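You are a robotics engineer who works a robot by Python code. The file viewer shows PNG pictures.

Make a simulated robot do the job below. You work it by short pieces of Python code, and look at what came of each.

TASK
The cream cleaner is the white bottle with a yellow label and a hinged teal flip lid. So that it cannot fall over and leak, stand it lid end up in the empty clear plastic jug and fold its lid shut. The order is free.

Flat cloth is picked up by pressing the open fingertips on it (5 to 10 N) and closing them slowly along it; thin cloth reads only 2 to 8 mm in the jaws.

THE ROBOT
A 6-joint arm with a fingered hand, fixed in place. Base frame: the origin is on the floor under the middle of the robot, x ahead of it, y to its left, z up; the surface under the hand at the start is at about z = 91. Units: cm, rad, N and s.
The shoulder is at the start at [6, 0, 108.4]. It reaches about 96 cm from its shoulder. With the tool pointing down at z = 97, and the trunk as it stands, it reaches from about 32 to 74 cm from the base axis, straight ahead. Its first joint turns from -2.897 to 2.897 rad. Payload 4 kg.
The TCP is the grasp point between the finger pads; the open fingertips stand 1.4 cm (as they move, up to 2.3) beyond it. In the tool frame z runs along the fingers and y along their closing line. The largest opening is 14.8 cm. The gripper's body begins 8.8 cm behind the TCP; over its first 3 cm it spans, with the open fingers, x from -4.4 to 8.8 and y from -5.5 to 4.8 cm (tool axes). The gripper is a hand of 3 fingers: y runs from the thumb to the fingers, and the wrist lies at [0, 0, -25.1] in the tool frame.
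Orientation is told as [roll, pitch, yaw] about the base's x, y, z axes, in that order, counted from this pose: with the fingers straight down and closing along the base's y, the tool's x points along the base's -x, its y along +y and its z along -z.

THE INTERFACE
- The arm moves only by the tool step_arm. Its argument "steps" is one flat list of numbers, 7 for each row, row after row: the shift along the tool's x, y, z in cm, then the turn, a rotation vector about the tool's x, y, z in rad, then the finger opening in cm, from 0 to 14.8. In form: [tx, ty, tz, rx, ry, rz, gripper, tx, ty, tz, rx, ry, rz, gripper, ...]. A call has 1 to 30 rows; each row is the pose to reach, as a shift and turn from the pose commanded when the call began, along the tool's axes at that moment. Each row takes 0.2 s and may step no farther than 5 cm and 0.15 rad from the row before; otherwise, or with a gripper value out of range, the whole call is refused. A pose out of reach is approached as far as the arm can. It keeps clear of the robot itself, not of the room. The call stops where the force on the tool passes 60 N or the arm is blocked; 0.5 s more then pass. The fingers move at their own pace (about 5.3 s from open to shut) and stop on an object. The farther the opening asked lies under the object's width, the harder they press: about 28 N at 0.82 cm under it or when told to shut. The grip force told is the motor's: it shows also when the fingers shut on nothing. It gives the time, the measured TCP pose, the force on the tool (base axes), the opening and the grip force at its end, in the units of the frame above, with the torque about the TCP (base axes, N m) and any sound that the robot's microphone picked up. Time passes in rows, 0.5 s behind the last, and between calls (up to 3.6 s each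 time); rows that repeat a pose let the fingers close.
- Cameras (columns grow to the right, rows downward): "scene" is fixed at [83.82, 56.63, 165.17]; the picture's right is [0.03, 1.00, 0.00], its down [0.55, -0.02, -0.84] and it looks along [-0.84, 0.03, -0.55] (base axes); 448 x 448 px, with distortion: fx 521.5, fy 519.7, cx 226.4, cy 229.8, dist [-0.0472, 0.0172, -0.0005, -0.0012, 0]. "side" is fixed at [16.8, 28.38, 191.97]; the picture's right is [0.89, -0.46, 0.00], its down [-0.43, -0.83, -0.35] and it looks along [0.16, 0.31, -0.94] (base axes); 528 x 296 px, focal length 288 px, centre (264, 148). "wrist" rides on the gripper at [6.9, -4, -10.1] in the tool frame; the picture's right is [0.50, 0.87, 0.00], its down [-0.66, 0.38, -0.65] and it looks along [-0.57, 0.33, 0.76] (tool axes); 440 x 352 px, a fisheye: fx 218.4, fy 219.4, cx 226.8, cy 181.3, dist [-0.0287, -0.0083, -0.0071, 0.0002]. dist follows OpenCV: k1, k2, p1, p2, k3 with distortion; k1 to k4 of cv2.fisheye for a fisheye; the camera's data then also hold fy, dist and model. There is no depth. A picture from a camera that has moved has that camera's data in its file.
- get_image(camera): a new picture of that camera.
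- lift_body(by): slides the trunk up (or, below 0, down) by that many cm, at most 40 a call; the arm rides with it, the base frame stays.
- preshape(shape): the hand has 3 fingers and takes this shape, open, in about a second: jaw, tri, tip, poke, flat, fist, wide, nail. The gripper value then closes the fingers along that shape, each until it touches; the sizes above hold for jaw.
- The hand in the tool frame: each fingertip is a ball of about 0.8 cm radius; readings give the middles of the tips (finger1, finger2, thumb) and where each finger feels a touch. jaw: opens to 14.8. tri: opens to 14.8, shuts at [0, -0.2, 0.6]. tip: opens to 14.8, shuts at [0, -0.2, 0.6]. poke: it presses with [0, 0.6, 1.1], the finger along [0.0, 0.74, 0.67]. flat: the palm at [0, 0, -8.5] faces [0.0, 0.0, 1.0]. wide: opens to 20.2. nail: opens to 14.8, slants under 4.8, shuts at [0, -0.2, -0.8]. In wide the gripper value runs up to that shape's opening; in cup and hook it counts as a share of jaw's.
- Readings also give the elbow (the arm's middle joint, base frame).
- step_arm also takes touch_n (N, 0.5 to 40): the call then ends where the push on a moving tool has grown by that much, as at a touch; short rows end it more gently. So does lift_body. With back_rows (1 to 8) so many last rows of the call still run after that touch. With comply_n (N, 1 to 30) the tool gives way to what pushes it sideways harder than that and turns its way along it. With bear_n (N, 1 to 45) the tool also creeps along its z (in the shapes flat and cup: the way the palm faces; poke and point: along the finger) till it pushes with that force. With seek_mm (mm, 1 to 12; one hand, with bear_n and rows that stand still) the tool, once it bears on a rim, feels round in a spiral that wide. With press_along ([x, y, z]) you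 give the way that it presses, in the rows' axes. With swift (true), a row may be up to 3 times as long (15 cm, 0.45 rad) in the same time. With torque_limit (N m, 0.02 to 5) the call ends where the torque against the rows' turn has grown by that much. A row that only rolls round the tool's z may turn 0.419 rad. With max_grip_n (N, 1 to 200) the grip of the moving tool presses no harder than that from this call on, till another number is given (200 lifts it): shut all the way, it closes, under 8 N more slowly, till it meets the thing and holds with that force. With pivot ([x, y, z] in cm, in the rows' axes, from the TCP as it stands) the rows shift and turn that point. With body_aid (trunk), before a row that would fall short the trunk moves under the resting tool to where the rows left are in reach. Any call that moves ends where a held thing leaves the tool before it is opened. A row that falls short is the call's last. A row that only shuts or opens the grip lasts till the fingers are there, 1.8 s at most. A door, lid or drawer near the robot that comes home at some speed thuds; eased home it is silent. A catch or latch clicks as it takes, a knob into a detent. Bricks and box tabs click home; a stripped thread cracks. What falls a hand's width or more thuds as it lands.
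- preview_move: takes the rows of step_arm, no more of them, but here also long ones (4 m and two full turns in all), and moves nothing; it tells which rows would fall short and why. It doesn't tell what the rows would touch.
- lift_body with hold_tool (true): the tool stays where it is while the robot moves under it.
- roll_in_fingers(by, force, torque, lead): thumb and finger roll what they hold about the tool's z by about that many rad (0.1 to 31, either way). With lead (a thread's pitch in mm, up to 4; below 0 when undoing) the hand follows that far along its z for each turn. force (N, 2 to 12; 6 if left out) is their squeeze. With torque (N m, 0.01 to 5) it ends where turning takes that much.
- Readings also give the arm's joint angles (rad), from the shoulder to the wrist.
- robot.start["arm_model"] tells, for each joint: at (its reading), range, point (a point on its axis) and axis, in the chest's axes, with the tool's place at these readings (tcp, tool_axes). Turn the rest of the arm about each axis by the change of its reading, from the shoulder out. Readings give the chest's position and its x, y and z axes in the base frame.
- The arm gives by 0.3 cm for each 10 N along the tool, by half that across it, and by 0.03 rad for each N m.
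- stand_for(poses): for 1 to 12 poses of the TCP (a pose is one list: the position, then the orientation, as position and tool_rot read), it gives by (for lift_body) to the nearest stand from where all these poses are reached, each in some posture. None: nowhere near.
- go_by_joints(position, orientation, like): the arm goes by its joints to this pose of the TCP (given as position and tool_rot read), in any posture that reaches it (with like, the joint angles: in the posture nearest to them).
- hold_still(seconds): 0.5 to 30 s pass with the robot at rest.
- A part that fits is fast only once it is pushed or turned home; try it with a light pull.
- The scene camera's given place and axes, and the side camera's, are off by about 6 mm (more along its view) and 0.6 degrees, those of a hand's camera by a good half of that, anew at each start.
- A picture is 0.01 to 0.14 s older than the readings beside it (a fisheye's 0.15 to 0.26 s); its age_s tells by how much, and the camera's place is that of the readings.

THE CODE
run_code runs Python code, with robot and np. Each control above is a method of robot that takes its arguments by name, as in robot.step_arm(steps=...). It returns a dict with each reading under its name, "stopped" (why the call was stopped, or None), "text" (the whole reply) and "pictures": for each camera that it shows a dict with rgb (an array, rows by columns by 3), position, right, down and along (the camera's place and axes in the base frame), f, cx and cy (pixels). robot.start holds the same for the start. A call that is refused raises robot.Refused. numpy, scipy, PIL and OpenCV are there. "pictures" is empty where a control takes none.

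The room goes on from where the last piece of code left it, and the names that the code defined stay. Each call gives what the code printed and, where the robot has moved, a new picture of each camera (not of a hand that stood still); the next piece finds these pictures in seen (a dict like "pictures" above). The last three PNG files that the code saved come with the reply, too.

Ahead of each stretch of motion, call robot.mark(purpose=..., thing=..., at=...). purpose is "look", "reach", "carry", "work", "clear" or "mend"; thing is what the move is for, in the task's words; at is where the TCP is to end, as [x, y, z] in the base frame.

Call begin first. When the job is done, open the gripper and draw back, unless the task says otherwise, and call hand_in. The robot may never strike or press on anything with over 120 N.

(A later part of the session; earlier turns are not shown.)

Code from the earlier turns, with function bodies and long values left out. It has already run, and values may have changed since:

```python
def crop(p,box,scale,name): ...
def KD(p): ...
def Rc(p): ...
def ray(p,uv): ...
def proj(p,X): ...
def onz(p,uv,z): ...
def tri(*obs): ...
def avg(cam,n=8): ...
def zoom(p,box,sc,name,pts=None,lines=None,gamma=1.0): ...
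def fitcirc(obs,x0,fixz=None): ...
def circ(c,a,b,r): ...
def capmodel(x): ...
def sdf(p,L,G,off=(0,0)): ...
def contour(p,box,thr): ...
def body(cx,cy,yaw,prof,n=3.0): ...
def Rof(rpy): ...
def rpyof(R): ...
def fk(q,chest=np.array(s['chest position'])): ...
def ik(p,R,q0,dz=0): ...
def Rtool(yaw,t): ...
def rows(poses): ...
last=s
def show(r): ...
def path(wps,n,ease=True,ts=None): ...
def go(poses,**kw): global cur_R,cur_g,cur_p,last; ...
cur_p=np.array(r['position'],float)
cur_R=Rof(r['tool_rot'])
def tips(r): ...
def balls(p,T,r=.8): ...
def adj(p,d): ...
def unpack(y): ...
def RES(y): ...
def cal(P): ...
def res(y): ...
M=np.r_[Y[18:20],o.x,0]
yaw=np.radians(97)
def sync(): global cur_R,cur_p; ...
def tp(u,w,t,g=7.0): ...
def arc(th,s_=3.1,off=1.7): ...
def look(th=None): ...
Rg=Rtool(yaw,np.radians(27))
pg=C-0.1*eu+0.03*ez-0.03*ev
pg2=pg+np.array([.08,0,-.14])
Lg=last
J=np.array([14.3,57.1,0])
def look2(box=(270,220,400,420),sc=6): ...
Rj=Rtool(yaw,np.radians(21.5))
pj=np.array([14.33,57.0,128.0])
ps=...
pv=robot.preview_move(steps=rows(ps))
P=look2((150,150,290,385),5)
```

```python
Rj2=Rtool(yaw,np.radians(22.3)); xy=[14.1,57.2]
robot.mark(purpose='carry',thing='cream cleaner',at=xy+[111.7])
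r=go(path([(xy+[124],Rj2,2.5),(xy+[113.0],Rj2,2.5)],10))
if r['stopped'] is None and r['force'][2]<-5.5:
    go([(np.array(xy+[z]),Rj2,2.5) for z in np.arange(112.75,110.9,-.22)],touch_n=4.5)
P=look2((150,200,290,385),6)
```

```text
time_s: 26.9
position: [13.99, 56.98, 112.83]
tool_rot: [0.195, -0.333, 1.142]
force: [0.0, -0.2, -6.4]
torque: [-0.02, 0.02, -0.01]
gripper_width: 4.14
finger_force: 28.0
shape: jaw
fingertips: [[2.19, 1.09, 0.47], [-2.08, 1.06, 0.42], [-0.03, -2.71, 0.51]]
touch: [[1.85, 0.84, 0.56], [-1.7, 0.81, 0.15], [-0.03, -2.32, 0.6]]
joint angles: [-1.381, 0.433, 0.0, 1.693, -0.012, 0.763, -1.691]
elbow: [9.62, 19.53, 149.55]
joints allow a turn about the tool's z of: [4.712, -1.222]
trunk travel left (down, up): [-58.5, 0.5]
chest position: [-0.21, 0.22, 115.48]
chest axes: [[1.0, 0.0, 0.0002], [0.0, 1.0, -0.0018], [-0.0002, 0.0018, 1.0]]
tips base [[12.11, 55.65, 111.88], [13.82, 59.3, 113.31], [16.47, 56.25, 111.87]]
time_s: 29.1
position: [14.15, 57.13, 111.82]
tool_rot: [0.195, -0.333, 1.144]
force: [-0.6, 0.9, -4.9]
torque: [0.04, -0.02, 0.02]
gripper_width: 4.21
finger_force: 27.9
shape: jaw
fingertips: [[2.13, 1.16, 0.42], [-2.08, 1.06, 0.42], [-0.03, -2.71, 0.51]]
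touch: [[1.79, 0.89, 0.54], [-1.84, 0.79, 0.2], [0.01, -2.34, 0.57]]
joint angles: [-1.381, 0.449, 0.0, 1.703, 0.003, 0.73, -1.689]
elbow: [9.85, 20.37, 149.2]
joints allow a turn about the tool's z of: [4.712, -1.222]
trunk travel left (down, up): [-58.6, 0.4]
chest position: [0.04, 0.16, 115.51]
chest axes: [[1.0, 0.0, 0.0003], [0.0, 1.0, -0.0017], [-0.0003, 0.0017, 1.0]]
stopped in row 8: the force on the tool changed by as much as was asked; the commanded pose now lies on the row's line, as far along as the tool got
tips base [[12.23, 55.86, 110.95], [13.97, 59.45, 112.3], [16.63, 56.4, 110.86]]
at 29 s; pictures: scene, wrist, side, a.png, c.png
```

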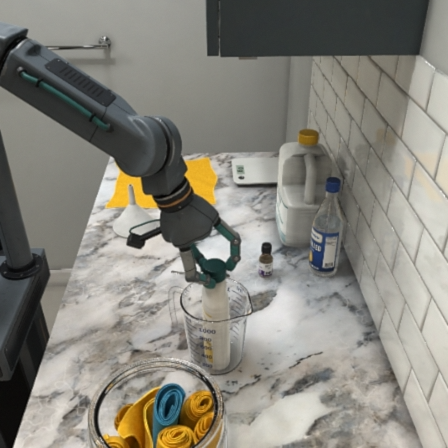

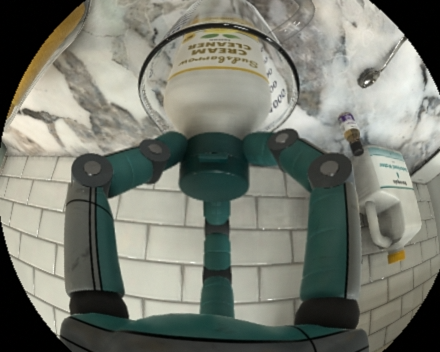

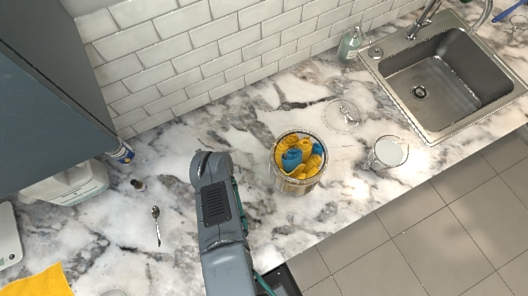

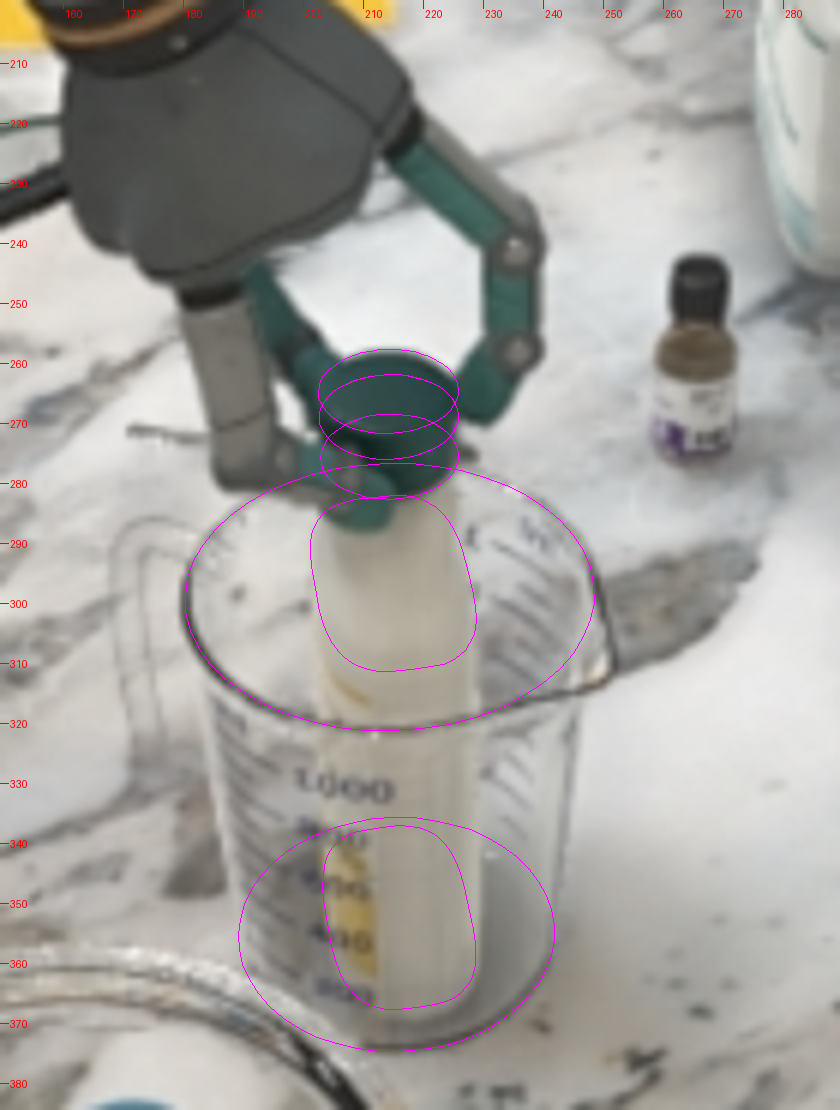

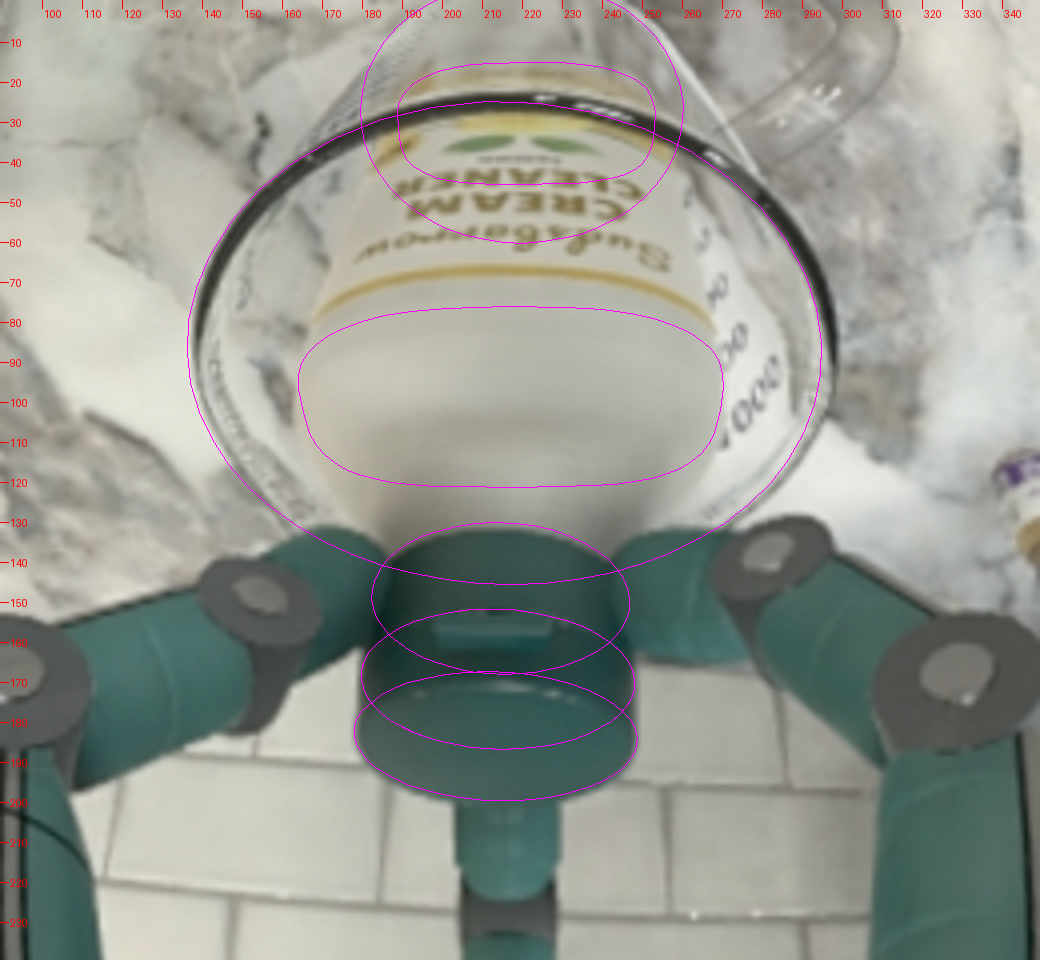

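```python
pe=np.array([16.5,46,126.])
robot.mark(purpose='clear',thing='cream cleaner',at=pe.tolist())
p=cur_p-[0,0,.12]; R=cur_R
r=go([(p,R,2.5),(p,R,7.5)])
if r['gripper_width']>6.8:
    ps=path([(p+[0,-.7,4.5],R,9.0),(pe,R,12.0)],10)
    pv=robot.preview_move(steps=rows(ps)); print(pv['text'])
    if 'every row' in pv['text']: go(ps)
P=cal({c:avg(c,5) for c in ['scene','wrist','side']})
zoom(P['scene'],(160,240,270,385),7,'a.png',gamma=.7)
zoom(P['wrist'],(150,30,290,180),7,'c.png',gamma=.7)
```

```text
time_s: 30.5
position: [14.09, 57.21, 111.65]
tool_rot: [0.204, -0.332, 1.143]
force: [-0.1, -0.3, 0.4]
torque: [-0.01, -0.03, -0.02]
gripper_width: 7.5
finger_force: 0.0
shape: jaw
fingertips: [[3.92, 2.2, 0.66], [-4.03, 2.14, 0.56], [0.06, -4.61, 0.55]]
joint angles: [-1.375, 0.452, 0.0, 1.707, 0.023, 0.724, -1.705]
elbow: [9.76, 20.17, 149.21]
joints allow a turn about the tool's z of: [4.712, -1.222]
trunk travel left (down, up): [-58.6, 0.4]
chest position: [0.03, 0.13, 115.52]
chest axes: [[1.0, 0.0, 0.0003], [0.0, 1.0, -0.0014], [-0.0003, 0.0014, 1.0]]
tips base [[10.5, 54.85, 110.18], [13.68, 61.63, 112.85], [18.27, 55.77, 110.24]]
every row is in reach
fingertips at the last pose, as now bent (base frame): [[12.9, 43.6, 124.4], [16.0, 50.4, 127.0], [20.7, 44.6, 124.4]]
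time_s: 33.1
position: [16.54, 46.04, 125.7]
tool_rot: [0.204, -0.332, 1.139]
force: [-1.1, -0.5, -0.1]
torque: [-0.02, 0.04, -0.01]
gripper_width: 11.94
finger_force: 0.1
shape: jaw
fingertips: [[5.91, 3.43, 0.56], [-5.79, 3.36, 0.64], [0.03, -6.78, 0.57]]
joint angles: [-1.257, 0.091, 0.0, 1.765, -0.094, 1.103, -1.878]
elbow: [8.02, 7.21, 154.27]
joints allow a turn about the tool's z of: [4.887, -1.047]
trunk travel left (down, up): [-58.6, 0.4]
chest position: [-0.02, 0.14, 115.37]
chest axes: [[1.0, 0.0, 0.0003], [0.0, 1.0, -0.001], [-0.0003, 0.001, 1.0]]
tips base [[11.03, 42.38, 123.91], [15.72, 52.43, 127.64], [22.72, 43.86, 123.86]]
at 33 s; pictures: scene, wrist, side, a.png, c.png
```

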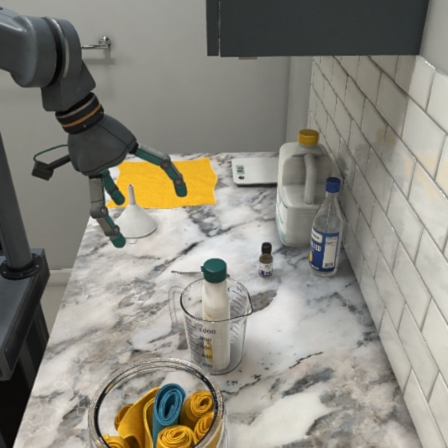

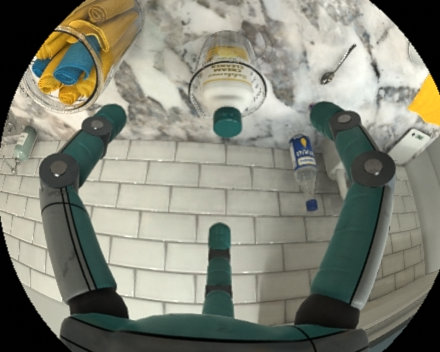

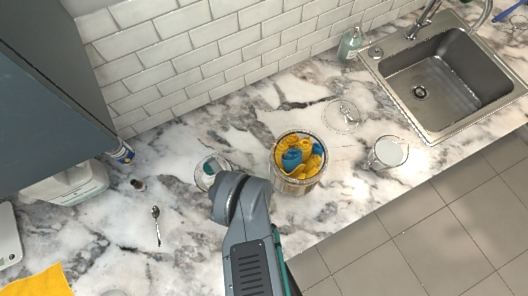

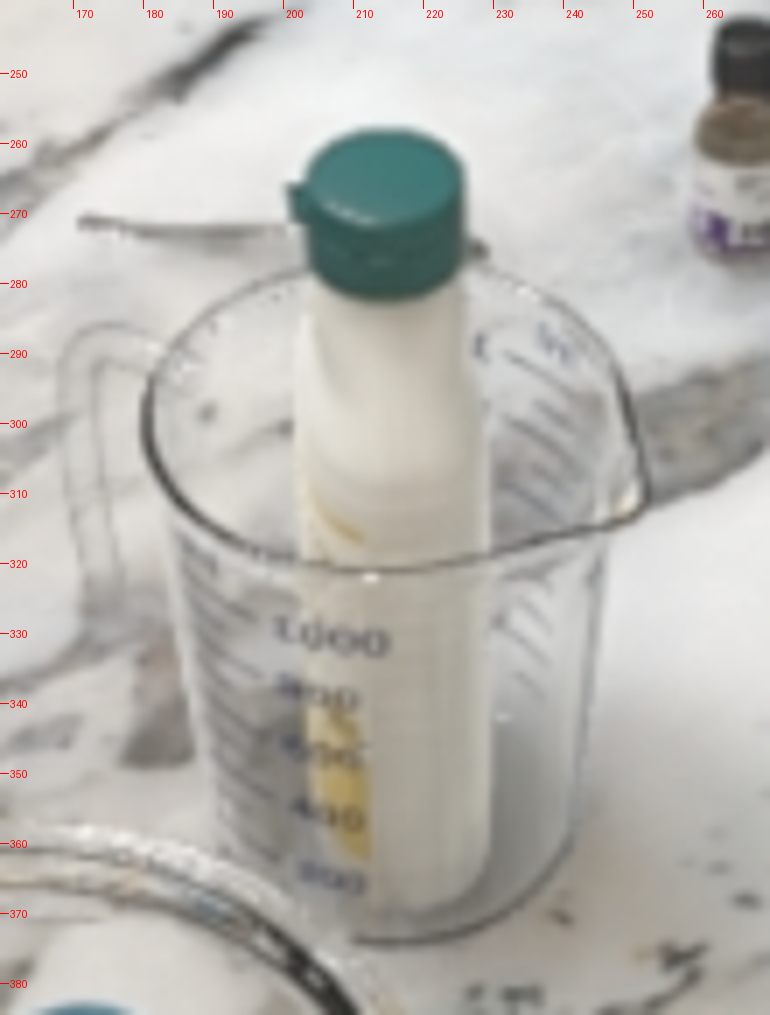

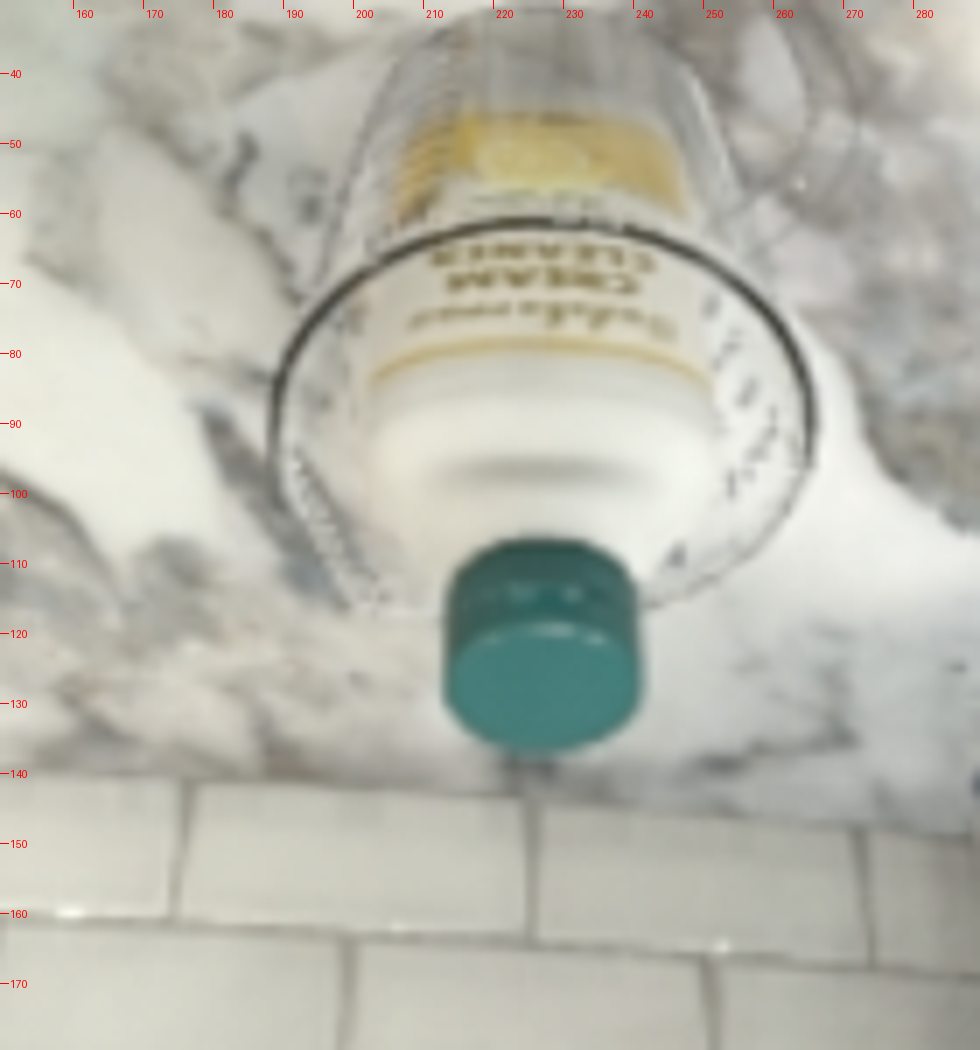

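Request:
hand_in()

```text
Handed in.
```

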